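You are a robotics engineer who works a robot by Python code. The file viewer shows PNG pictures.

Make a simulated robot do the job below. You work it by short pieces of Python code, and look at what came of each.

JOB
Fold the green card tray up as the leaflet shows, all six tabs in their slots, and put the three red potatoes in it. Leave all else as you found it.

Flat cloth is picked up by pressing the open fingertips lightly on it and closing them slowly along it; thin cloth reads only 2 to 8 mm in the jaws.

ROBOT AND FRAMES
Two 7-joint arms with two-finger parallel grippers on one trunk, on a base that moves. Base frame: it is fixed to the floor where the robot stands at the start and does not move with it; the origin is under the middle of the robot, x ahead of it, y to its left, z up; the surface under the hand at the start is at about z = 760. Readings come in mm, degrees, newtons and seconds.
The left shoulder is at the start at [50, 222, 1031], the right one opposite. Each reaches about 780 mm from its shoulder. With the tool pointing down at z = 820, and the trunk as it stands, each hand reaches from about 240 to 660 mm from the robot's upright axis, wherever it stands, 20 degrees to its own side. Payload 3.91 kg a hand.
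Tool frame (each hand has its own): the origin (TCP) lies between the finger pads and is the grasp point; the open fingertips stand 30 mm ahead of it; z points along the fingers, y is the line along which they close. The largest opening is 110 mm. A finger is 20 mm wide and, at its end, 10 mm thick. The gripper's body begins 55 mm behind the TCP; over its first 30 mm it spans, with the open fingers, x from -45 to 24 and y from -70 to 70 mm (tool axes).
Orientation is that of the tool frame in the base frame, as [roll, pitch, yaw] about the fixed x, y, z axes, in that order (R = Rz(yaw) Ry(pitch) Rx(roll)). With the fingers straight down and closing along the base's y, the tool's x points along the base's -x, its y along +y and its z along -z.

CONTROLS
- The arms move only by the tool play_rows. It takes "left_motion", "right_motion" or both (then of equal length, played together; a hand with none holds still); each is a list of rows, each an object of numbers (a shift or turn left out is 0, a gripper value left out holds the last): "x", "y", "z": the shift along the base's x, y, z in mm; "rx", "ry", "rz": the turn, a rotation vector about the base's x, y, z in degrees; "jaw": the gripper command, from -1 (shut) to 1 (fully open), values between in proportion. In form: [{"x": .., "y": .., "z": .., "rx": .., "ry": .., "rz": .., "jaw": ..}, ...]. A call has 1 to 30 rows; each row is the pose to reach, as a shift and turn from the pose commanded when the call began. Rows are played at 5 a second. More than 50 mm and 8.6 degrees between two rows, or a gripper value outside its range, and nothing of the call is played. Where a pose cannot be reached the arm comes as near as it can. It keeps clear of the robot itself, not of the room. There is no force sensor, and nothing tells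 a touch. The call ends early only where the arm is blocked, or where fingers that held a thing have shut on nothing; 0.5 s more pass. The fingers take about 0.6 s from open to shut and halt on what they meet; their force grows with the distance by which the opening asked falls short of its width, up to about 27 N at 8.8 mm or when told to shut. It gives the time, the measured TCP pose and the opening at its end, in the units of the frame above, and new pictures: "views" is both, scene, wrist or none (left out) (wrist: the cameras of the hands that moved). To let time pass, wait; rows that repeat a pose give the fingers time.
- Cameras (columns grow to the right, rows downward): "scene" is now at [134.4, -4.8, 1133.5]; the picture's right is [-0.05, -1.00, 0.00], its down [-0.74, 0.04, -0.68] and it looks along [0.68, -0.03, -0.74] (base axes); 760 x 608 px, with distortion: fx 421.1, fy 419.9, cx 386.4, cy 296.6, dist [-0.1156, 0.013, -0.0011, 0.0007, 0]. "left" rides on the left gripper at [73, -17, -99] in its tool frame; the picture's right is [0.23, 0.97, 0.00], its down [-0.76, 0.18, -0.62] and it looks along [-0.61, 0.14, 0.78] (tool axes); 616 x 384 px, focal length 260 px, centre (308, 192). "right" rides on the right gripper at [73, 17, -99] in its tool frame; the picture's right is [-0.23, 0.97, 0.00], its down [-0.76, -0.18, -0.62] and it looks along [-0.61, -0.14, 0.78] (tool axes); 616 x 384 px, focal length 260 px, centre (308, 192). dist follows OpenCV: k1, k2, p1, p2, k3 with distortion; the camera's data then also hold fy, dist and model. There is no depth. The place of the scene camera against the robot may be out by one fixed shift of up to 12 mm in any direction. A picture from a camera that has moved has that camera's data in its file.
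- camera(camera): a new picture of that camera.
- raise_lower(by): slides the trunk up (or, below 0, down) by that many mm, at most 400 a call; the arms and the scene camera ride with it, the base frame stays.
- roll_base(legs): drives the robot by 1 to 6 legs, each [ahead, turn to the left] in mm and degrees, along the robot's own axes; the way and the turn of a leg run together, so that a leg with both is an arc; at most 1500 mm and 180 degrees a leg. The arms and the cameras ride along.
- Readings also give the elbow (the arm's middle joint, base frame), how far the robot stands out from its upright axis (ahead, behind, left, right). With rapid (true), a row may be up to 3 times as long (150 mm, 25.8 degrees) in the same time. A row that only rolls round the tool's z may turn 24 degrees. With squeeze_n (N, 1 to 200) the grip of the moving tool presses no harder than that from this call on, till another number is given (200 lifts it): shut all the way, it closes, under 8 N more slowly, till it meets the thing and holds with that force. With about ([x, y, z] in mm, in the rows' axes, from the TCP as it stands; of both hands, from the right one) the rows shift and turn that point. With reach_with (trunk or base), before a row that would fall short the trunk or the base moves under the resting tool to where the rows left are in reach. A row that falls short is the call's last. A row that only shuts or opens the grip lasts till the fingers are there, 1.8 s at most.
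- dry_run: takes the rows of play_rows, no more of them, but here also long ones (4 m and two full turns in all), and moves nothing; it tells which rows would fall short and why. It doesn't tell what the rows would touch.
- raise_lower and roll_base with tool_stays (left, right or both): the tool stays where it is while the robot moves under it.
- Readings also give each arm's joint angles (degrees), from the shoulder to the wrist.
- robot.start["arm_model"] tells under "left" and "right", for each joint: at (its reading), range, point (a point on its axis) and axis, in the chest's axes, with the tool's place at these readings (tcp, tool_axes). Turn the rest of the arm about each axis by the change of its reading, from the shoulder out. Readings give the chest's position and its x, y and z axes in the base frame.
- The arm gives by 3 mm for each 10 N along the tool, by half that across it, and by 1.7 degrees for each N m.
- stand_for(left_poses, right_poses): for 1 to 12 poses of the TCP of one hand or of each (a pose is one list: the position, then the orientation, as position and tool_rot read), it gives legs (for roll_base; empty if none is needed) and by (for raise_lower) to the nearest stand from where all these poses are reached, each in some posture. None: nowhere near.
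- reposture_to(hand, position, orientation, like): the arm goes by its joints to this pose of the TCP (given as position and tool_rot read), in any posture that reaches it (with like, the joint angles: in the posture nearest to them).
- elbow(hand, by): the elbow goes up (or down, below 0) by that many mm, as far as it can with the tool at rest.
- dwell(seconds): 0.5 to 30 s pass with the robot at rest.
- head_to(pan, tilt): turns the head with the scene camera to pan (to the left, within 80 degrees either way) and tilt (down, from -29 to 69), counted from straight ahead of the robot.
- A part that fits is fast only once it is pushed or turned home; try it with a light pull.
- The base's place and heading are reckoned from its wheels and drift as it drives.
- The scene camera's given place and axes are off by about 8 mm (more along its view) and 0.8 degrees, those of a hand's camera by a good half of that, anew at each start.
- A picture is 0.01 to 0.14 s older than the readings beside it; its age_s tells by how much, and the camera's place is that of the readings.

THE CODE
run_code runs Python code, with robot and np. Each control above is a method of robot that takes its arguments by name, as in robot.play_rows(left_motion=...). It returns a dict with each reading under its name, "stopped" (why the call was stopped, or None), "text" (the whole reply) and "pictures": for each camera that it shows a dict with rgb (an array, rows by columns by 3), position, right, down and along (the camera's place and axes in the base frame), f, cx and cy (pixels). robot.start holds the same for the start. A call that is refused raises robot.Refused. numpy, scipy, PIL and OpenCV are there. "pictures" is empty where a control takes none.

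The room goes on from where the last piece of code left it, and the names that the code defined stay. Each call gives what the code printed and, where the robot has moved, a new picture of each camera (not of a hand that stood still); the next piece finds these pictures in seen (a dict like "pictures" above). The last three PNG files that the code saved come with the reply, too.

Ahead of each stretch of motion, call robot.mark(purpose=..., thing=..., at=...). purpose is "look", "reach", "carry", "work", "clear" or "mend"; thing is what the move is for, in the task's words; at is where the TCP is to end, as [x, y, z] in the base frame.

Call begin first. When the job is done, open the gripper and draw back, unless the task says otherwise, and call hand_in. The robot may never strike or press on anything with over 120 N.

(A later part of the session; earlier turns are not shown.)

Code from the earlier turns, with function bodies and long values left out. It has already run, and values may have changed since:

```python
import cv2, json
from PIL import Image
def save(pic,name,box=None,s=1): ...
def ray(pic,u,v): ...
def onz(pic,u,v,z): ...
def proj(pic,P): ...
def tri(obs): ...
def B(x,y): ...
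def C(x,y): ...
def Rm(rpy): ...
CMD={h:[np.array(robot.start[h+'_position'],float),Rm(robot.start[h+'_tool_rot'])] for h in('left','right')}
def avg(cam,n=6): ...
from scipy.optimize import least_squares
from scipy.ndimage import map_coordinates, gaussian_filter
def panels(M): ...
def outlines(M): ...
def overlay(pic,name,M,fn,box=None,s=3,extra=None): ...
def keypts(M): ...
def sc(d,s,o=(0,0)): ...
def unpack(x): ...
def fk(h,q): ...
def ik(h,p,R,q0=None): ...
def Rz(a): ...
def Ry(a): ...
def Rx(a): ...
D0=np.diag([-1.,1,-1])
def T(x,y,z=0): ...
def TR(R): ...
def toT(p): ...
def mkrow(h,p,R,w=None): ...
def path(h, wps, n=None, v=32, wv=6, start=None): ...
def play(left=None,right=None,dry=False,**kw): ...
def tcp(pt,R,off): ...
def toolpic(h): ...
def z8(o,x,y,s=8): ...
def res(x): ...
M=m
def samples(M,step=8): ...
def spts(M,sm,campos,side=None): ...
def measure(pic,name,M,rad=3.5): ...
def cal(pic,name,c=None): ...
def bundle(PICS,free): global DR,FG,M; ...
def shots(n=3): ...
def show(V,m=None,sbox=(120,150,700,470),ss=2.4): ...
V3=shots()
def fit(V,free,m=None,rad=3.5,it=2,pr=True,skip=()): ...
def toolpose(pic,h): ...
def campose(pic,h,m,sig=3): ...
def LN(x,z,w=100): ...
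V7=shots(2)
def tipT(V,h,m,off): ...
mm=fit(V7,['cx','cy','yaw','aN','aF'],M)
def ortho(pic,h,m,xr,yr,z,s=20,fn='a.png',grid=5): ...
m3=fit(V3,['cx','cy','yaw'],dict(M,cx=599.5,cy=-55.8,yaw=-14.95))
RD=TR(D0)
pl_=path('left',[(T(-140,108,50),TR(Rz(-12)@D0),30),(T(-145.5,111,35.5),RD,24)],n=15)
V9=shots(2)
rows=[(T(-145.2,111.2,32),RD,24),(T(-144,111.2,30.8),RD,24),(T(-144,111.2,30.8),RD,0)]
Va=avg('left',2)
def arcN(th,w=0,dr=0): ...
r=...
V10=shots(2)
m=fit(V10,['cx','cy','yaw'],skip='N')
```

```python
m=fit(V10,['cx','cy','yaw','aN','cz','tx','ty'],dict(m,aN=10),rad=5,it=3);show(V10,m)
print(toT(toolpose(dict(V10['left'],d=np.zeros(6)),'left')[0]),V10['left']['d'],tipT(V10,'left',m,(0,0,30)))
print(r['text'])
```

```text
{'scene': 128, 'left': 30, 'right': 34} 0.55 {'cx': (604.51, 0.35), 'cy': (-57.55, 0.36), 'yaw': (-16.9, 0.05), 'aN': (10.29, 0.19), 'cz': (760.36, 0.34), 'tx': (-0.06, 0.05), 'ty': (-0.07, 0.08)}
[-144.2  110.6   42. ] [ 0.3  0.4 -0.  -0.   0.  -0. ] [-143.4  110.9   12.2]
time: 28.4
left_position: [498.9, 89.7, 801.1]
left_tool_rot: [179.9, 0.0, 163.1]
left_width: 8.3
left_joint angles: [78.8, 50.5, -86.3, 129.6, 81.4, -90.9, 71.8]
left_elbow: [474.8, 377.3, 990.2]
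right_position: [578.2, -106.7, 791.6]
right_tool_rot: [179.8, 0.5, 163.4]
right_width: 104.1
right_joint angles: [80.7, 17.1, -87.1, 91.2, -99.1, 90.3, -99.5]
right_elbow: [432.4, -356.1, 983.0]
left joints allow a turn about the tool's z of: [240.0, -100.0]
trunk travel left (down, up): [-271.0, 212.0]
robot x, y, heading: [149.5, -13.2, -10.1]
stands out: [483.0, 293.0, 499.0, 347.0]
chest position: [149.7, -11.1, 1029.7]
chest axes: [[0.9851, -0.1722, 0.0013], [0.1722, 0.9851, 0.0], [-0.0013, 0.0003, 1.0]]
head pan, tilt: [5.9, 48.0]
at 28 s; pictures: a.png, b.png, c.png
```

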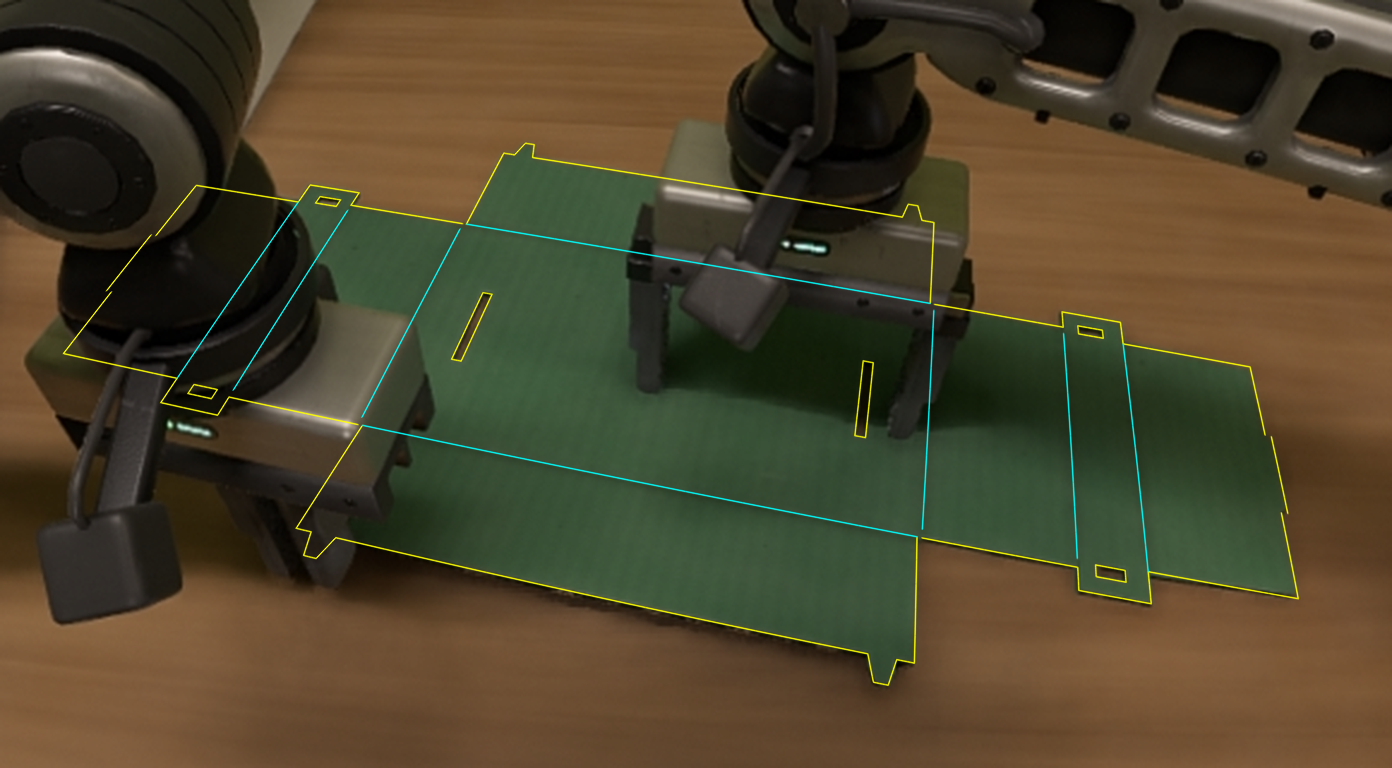

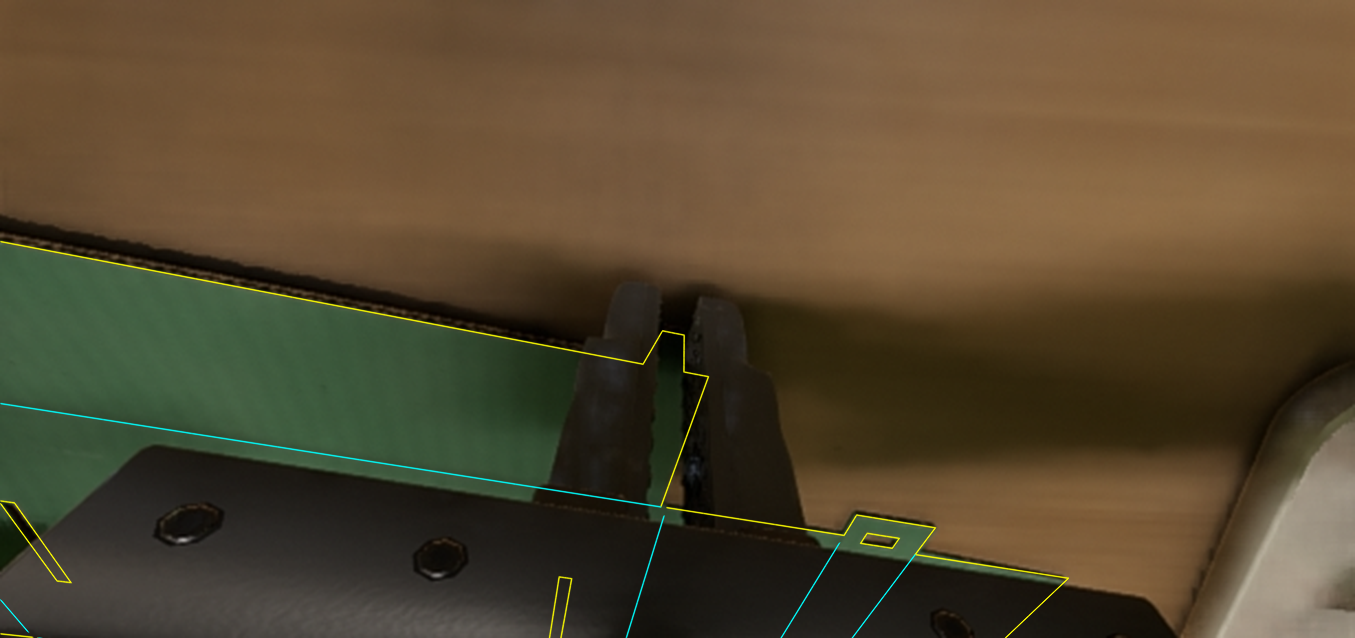

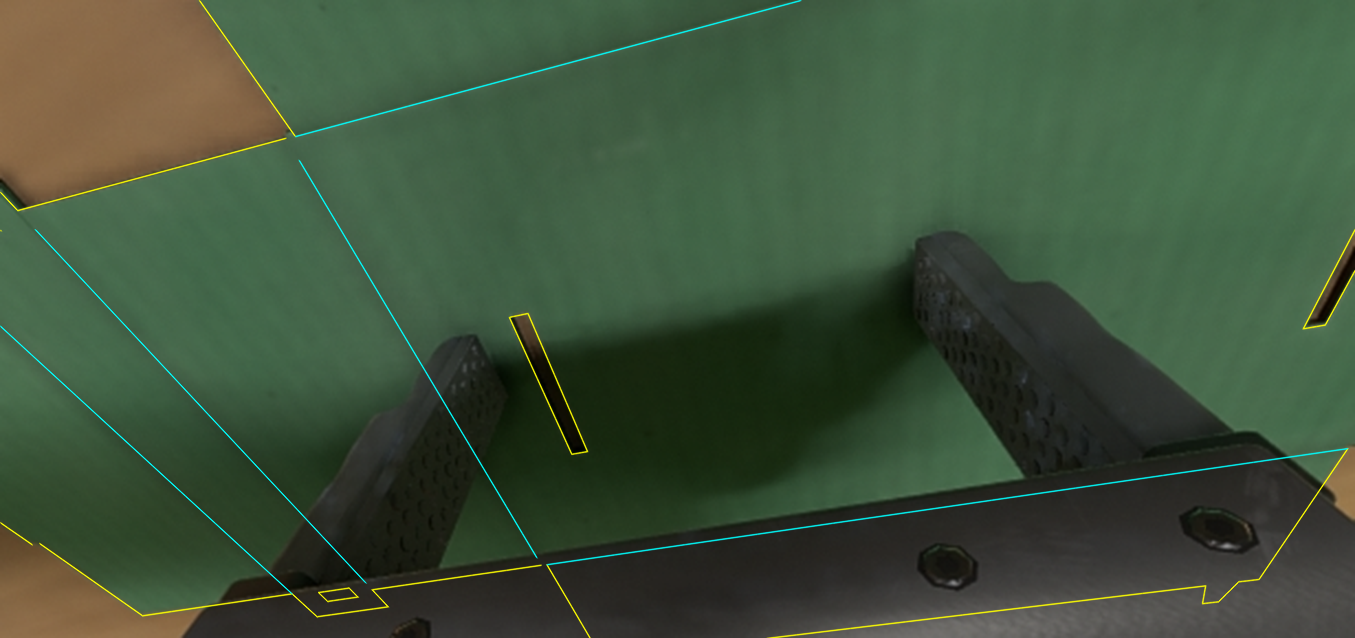

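```python
rows=[arcN(t,dr=-.4) for t in(17,25,34,43,50)]
robot.mark(purpose='work',thing='near long wall of the green card tray',at=list(rows[-1][0]))
r=play(rows)
m=dict(m,cz=M['cz'],tx=0,ty=0)
V11=shots(2);m=fit(V11,['cx','cy','yaw','aN'],dict(m,aN=48.5));show(V11,m);print(tipT(V11,'left',m,(0,0,30)),toT(rows[-1][0]))
```

```text
left T [-121.8  112.2   81. ] err(T) [-1.9  1.  -1.1] rot [0.3 0.3 0. ] w 7.9 q [ 83.  48. -82. 125.  88. -95.  69.]
right T [-10.8 -54.2  32.1] err(T) [1.2 0.8 8.1] rot [-0.1 -0.4 -0.8] w 104.1 q [ 81.  17. -87.  91. -99.  90. -99.]
t 29.7
{'scene': 111, 'left': 49, 'right': 24} 0.61 {'cx': (604.87, 0.33), 'cy': (-57.36, 0.36), 'yaw': (-17.08, 0.05), 'aN': (48.7, 0.1)}
[-123.2  110.8   49.9] [-119.9  111.2   82.1]
at 30 s; pictures: scene, left, a.png, b.png, c.png
```

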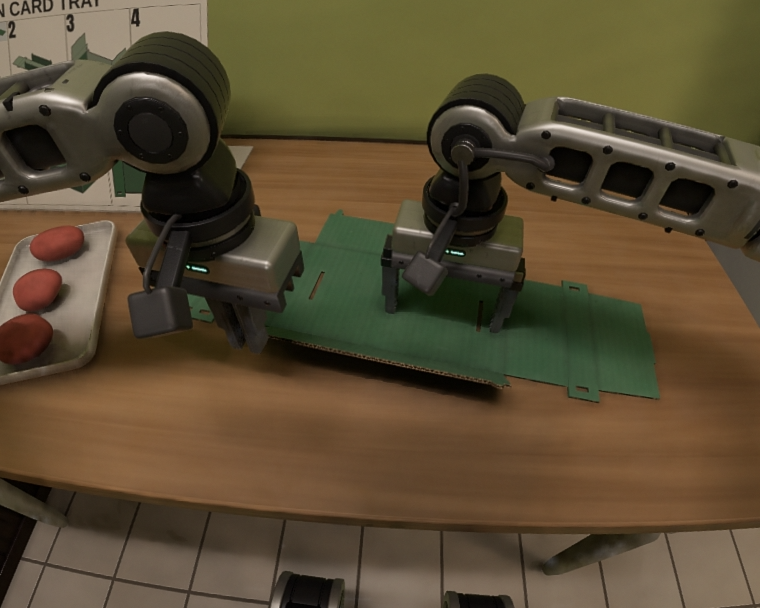

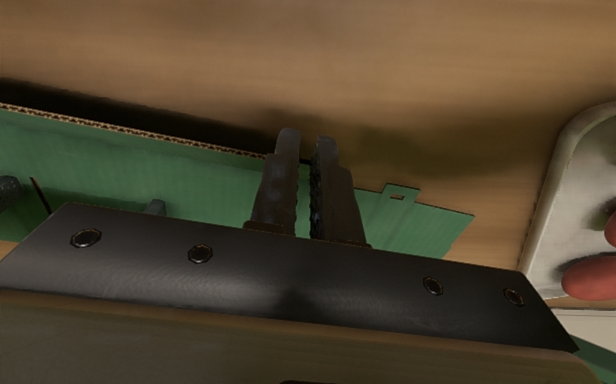

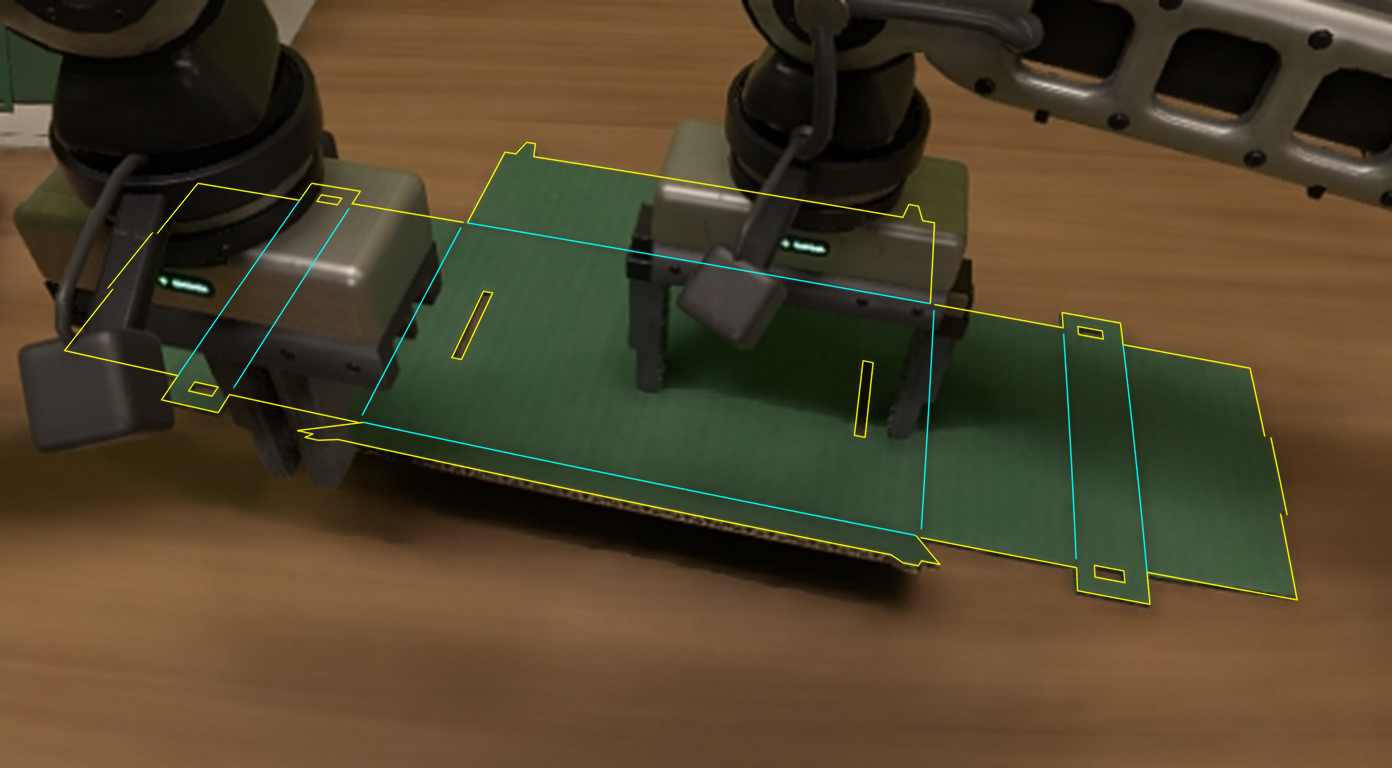

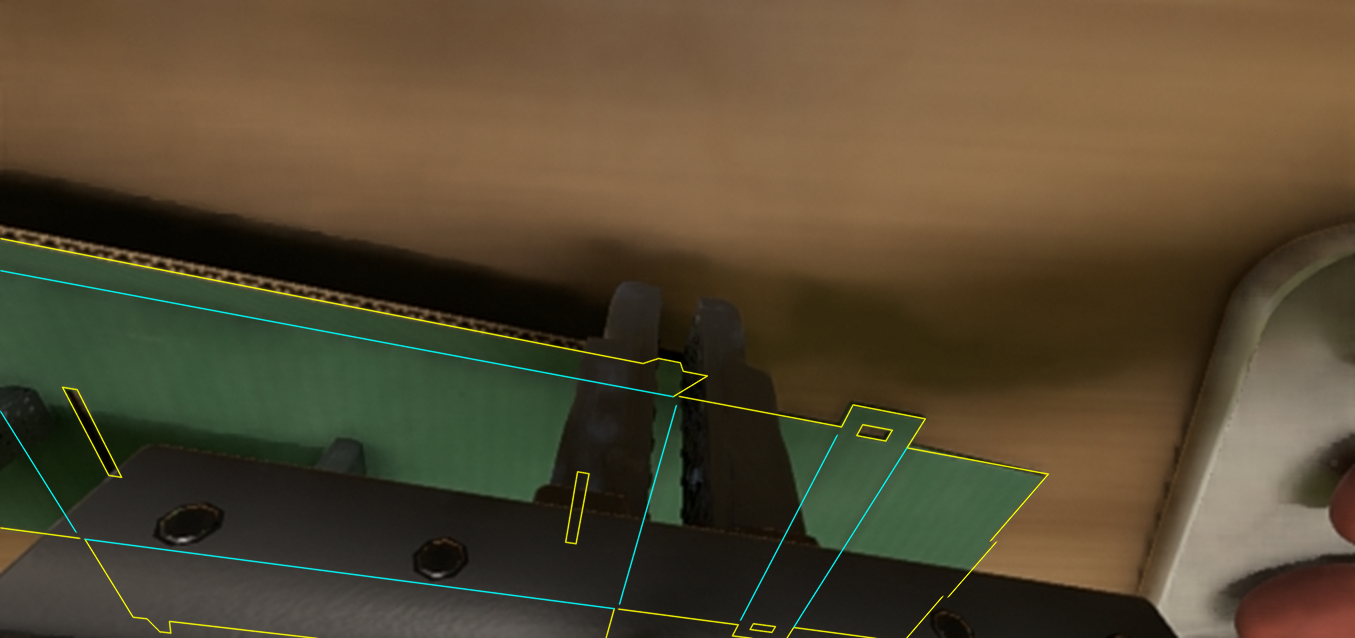

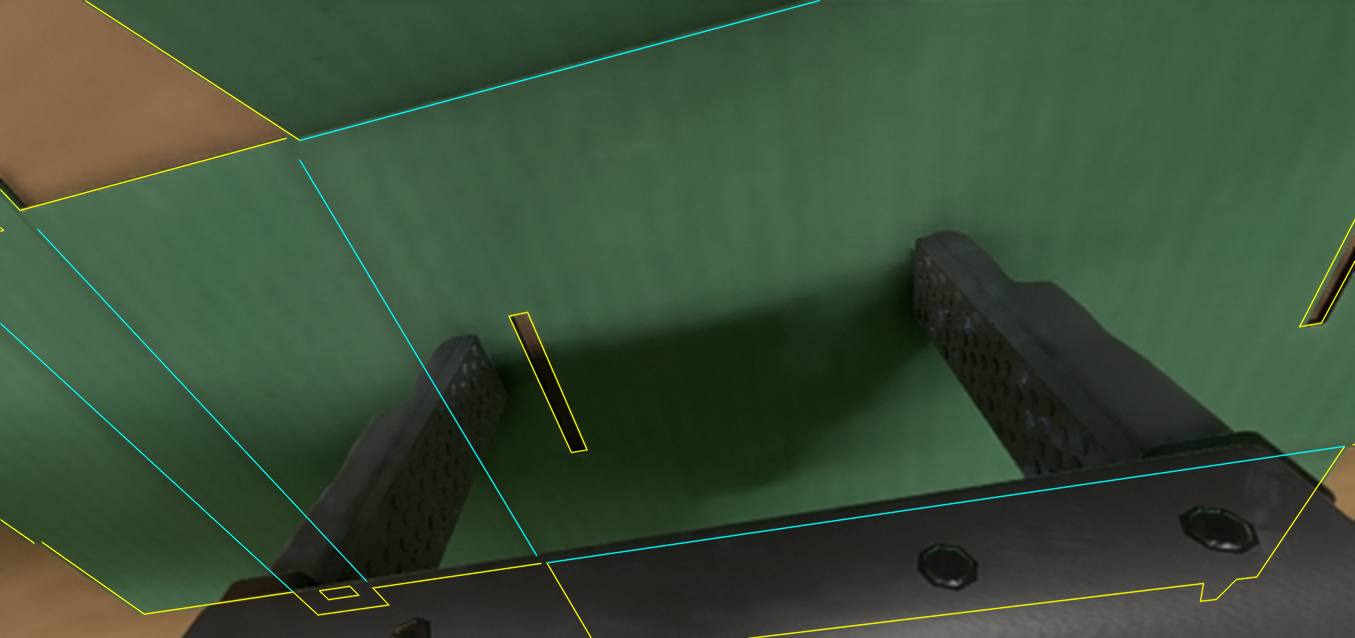

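```python
rows=[arcN(t,dr=-.4) for t in(57,66,76,86,95,101,104)]
robot.mark(purpose='work',thing='near long wall of the green card tray',at=list(rows[-1][0]))
r=play(rows)
V12=shots(2);m=fit(V12,['cx','cy','yaw'],dict(m,aN=102),skip='N');show(V12,m);print(tipT(V12,'left',m,(0,0,30)),toT(rows[-1][0]))
```

```text
left T [-62.2 111.   98.5] err(T) [-1.1 -0.2  2.9] rot [ 0.4 -0.2 -0.1] w 7.7 q [ 87.  43. -82. 111.  90. -96.  61.]
right T [-10.8 -54.2  32.1] err(T) [1.2 0.8 8.1] rot [-0.1 -0.5 -0.8] w 104.1 q [ 81.  17. -87.  91. -99.  90. -99.]
t 31.4
{'scene': 117, 'left': 58, 'right': 18} 0.68 {'cx': (604.81, 0.32), 'cy': (-57.35, 0.35), 'yaw': (-17.13, 0.05)}
[-63.7 110.8  68.2] [-61.1 111.2  95.6]
at 31 s; pictures: scene, left, a.png, b.png, c.png
```

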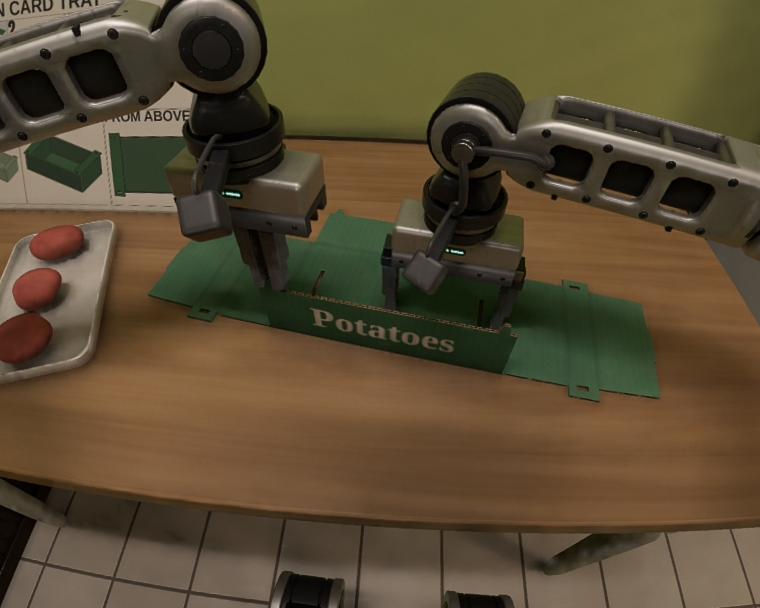

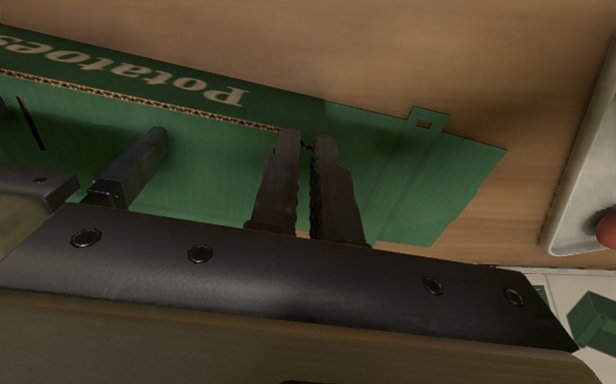

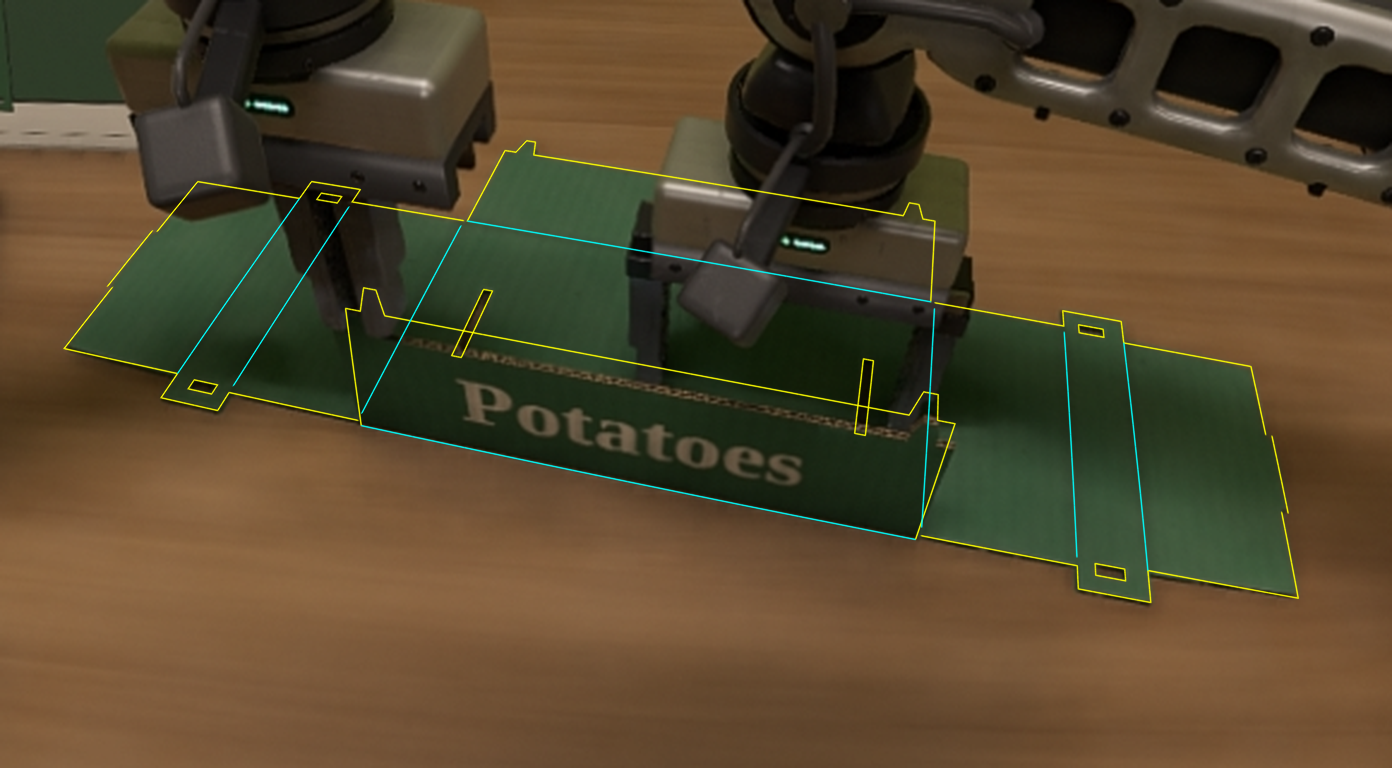

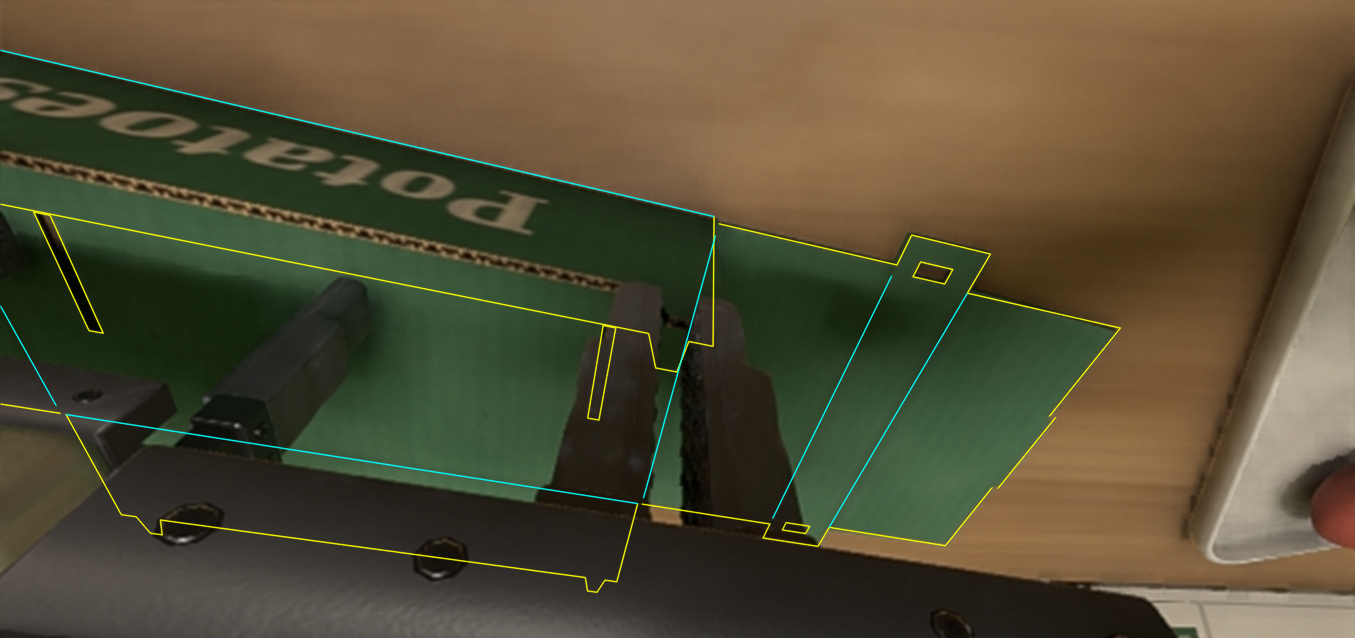

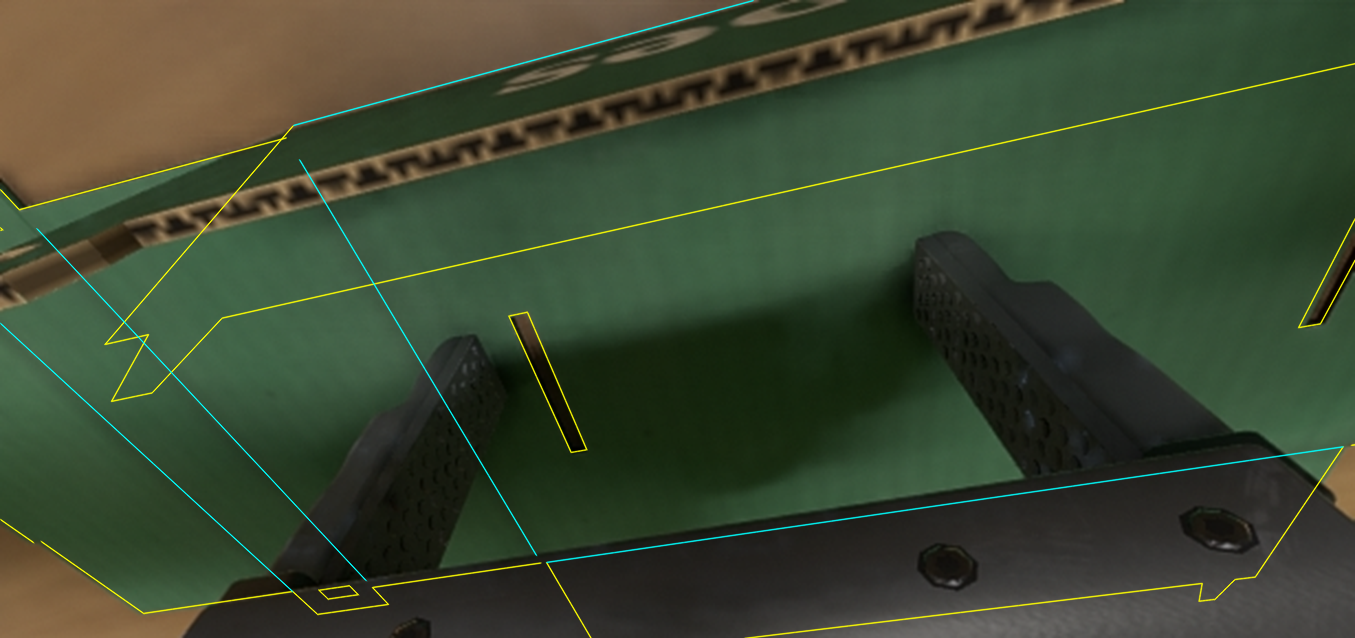

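```python
def Tm(m,P): return np.atleast_2d(np.array(P,float))@Rz(m['yaw']).T+[m['cx'],m['cy'],m['cz']]
def band(pic,h,m,x,z,ys,rad=10):
    q=cal(pic,h);im=pic['rgb'].astype(float);g=(im[...,0]-im[...,1])/(im[...,0]+im[...,1]+10);out=[]
    for y0 in ys:
        yy=np.linspace(y0-8,y0+8,33);uv=proj(q,Tm(m,np.c_[yy*0+x,yy,yy*0+z]))
        if uv.min()<3 or uv[:,0].max()>im.shape[1]-3 or uv[:,1].max()>im.shape[0]-3: continue
        t=uv[-1]-uv[0];n=np.array([-t[1],t[0]])/np.linalg.norm(t);ts=np.arange(-rad,rad,.2)
        P=uv[:,None]+ts[None,:,None]*n;pr=map_coordinates(g,[P[...,1],P[...,0]],order=1,mode='nearest').mean(0);i=np.argmax(pr)
        if pr[i]<0.0 or pr[0]>-.1 or pr[-1]>-.1: continue
        a=i;b=i;la=(pr[i]+pr[:5].mean())/2;lb=(pr[i]+pr[-5:].mean())/2
        while pr[a]>la:a-=1
        while pr[b]>lb:b+=1
        out.append((y0,*(uv[16]+n*(ts[a]+ts[b])/2),*n,ts[b]-ts[a]))
    return np.array(out)
def wall(V,m,s,a0,rad=10,H=None):
    H=H or m['H'];f=lambda a:(s*(m['Wh']+H*np.cos(np.radians(a))),H*np.sin(np.radians(a)))
    B={h:band(V[h],h,m,*f(a0),np.arange(-88,90,16),rad*(2 if h!='scene' else .8)) for h in V};B={h:b for h,b in B.items() if len(b)}
    def e(h,x,z): b=B[h];return ((proj(cal(V[h],h),Tm(m,np.c_[b[:,0]*0+x,b[:,0],b[:,0]*0+z]))-b[:,1:3])*b[:,3:5]).sum(1)
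    out={}
    for h in B:
        o=least_squares(lambda a:e(h,*f(a[0])),[a0],loss='cauchy',f_scale=.5);out[h]=o.x[0];print(h,len(B[h]),'angle',o.x[0].round(2),'res',np.median(abs(o.fun)).round(2))
    if len(B)>1:
        o=least_squares(lambda p:np.concatenate([e(h,*p) for h in B]),f(a0),loss='cauchy',f_scale=.5);print('x,z',o.x.round(2).tolist())
    return out
wall(V12,m,-1,91)
m['aN']=91;overlay(V12['left'],'left',m,'a.png',(220,70,400,190),7);overlay(V12['right'],'right',m,'b.png',(0,20,200,160),6);save(V12['scene'],'c.png',(230,240,330,340),10)
```

```text
scene 10 angle 90.34 res 0.1
left 6 angle 89.93 res 0.08
right 5 angle 90.17 res 0.15
x,z [-69.81, 63.84]
at 31 s; pictures: a.png, b.png, c.png
```

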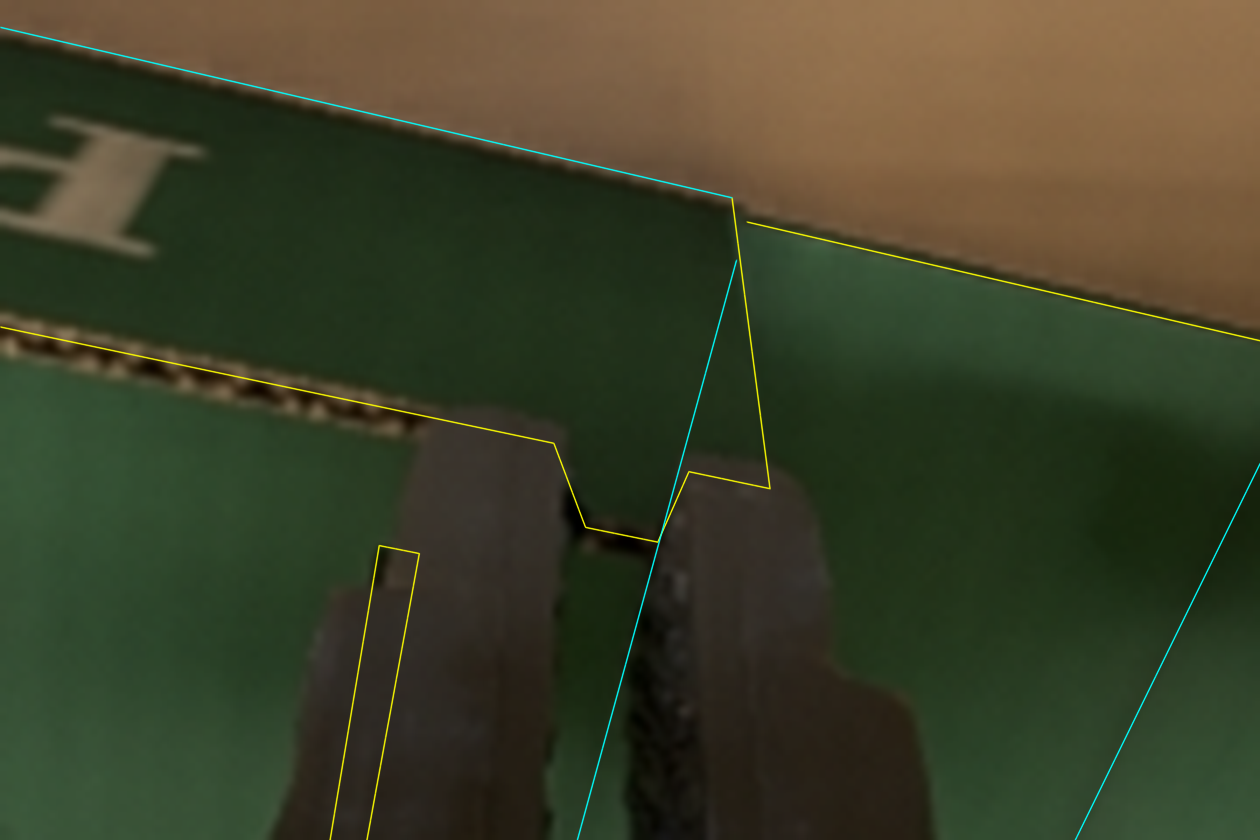

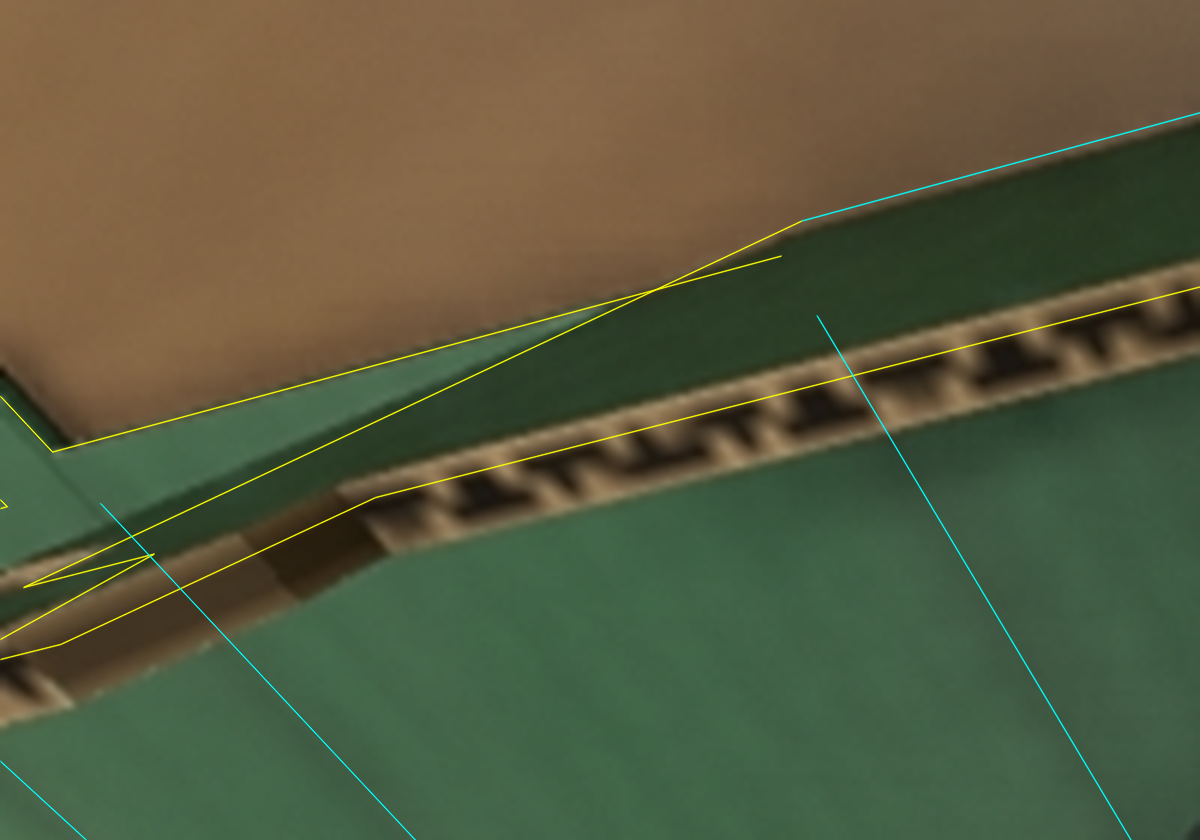

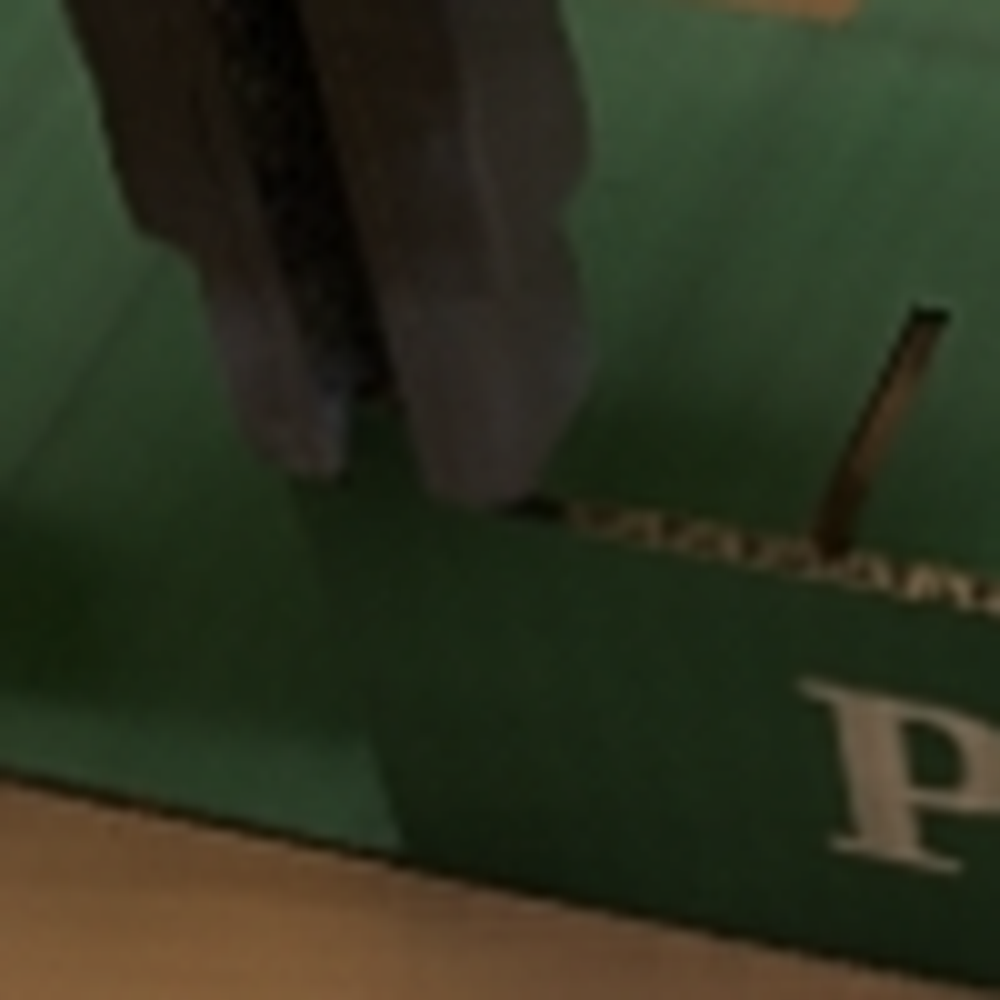

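```python
p=CMD['left'][0]
rows=[(p+[0,0,4],RD,20),(p+[0,0,8],RD,24)]
robot.mark(purpose='clear',thing='near long wall of the green card tray',at=list(rows[-1][0]))
r=play(rows)
V13=shots(2);m=fit(V13,['cx','cy','yaw'],dict(m,aN=90),skip='N');show(V13,m);print(tipT(V13,'left',m,(0,0,30)),toT(rows[-1][0]));wall(V13,m,-1,90)
```

```text
left T [-62.  110.2 103.7] err(T) [-0.8 -1.   0.1] rot [-0.3 -0.4 -0.1] w 23.8 q [ 87.  43. -82. 111.  90. -96.  61.]
right T [-10.8 -54.2  32.1] err(T) [1.2 0.8 8.1] rot [-0.1 -0.4 -0.8] w 104.1 q [ 81.  17. -87.  91. -99.  90. -99.]
t 32.2
{'scene': 118, 'left': 55, 'right': 20} 0.58 {'cx': (605.4, 0.32), 'cy': (-57.53, 0.35), 'yaw': (-17.16, 0.05)}
[-62.2 109.8  72.9] [-61.1 111.2 103.6]
at 32 s; pictures: scene, left, a.png, b.png, c.png
```

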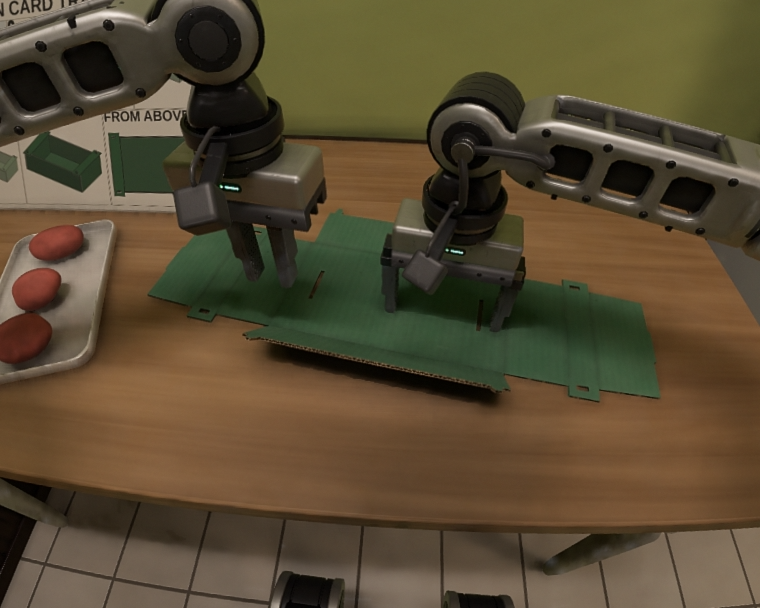

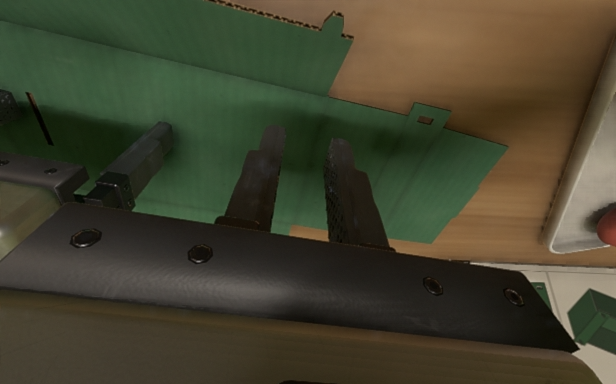

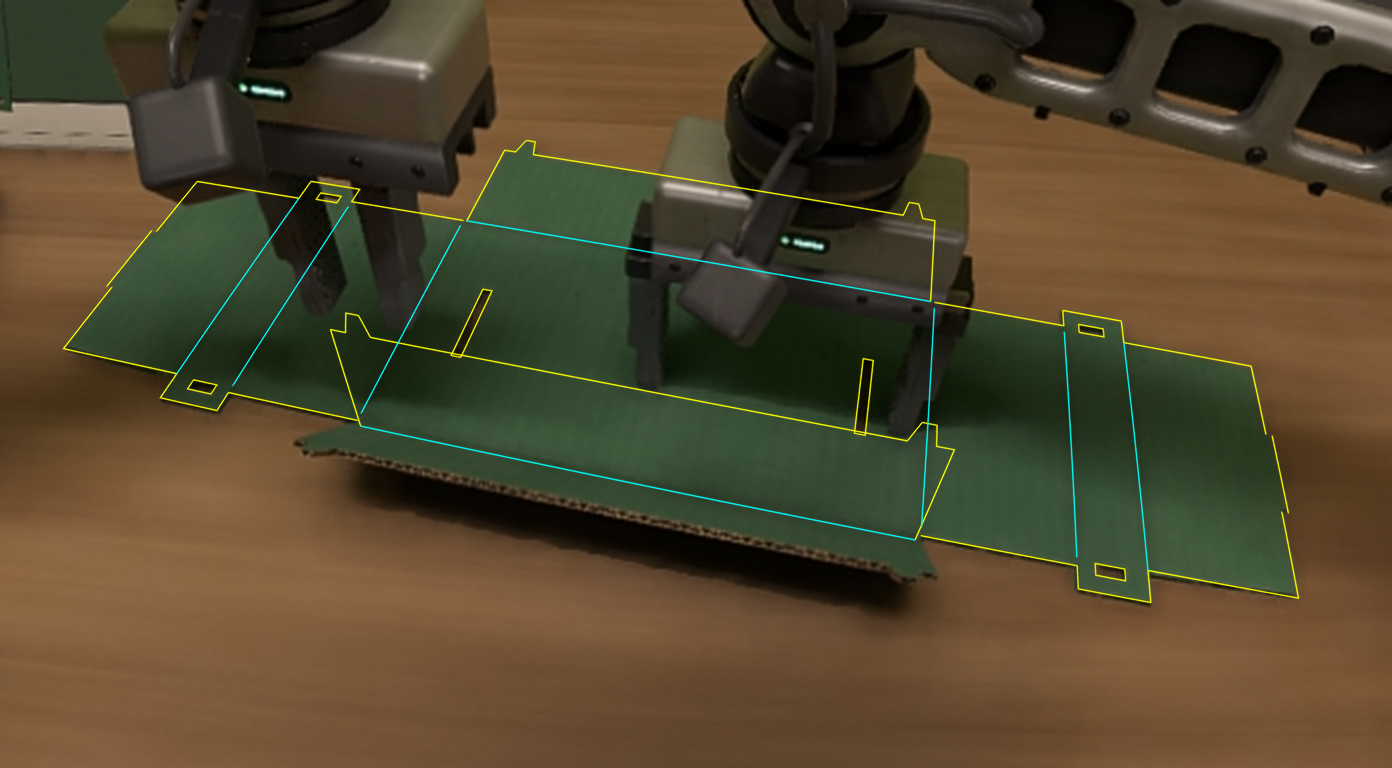

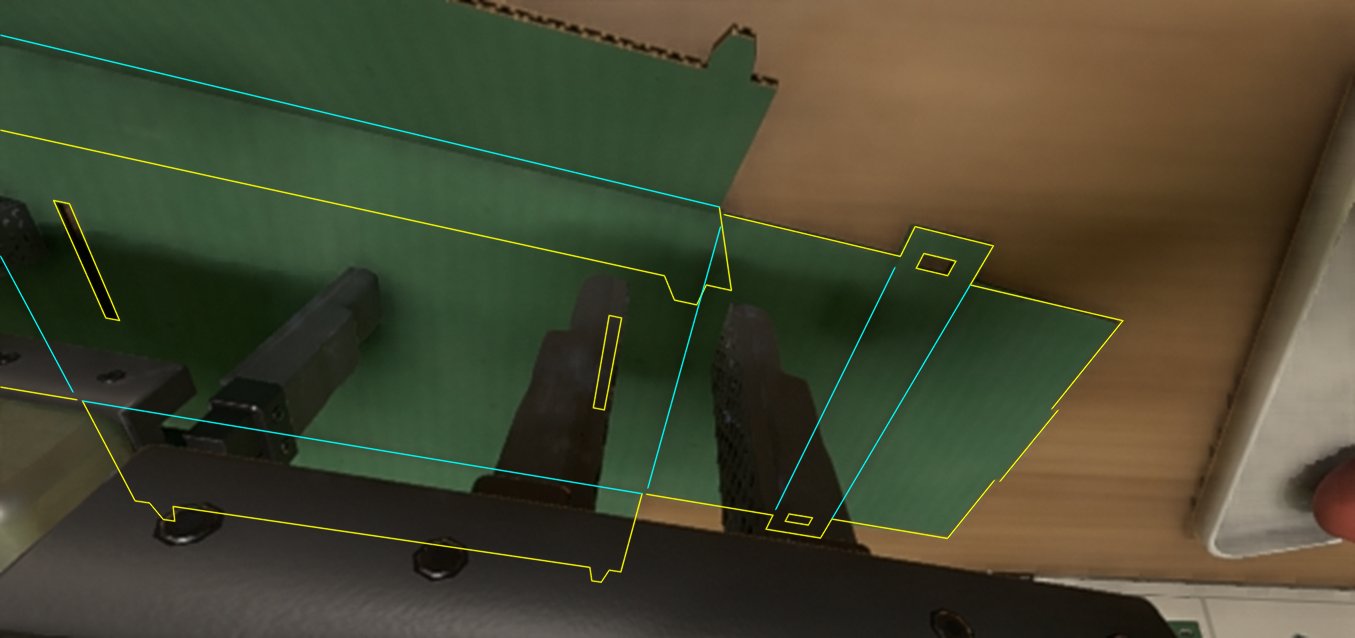

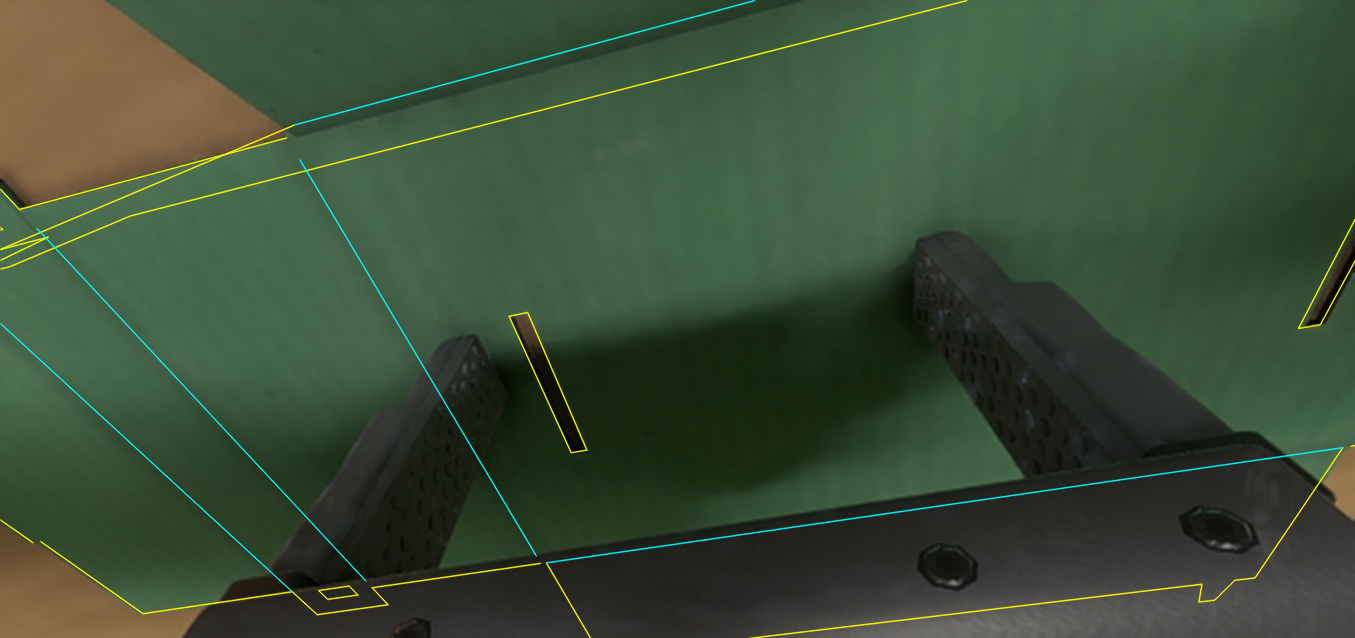

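```python
m=fit(V13,['cx','cy','yaw','aN'],dict(m,aN=43),rad=5,it=3);wall(V13,m,-1,m['aN'])
V14=shots(2);m=fit(V14,['cx','cy','yaw','aN'],m,rad=5,it=3);wall(V14,m,-1,m['aN']);show(V14,m)
```

```text
{'scene': 152, 'left': 75, 'right': 34} 0.69 {'cx': (605.37, 0.32), 'cy': (-57.57, 0.33), 'yaw': (-17.16, 0.05), 'aN': (44.77, 0.09)}
{'scene': 151, 'left': 76, 'right': 33} 0.69 {'cx': (605.34, 0.32), 'cy': (-57.57, 0.33), 'yaw': (-17.16, 0.05), 'aN': (44.77, 0.09)}
at 32 s; pictures: a.png, b.png, c.png
```

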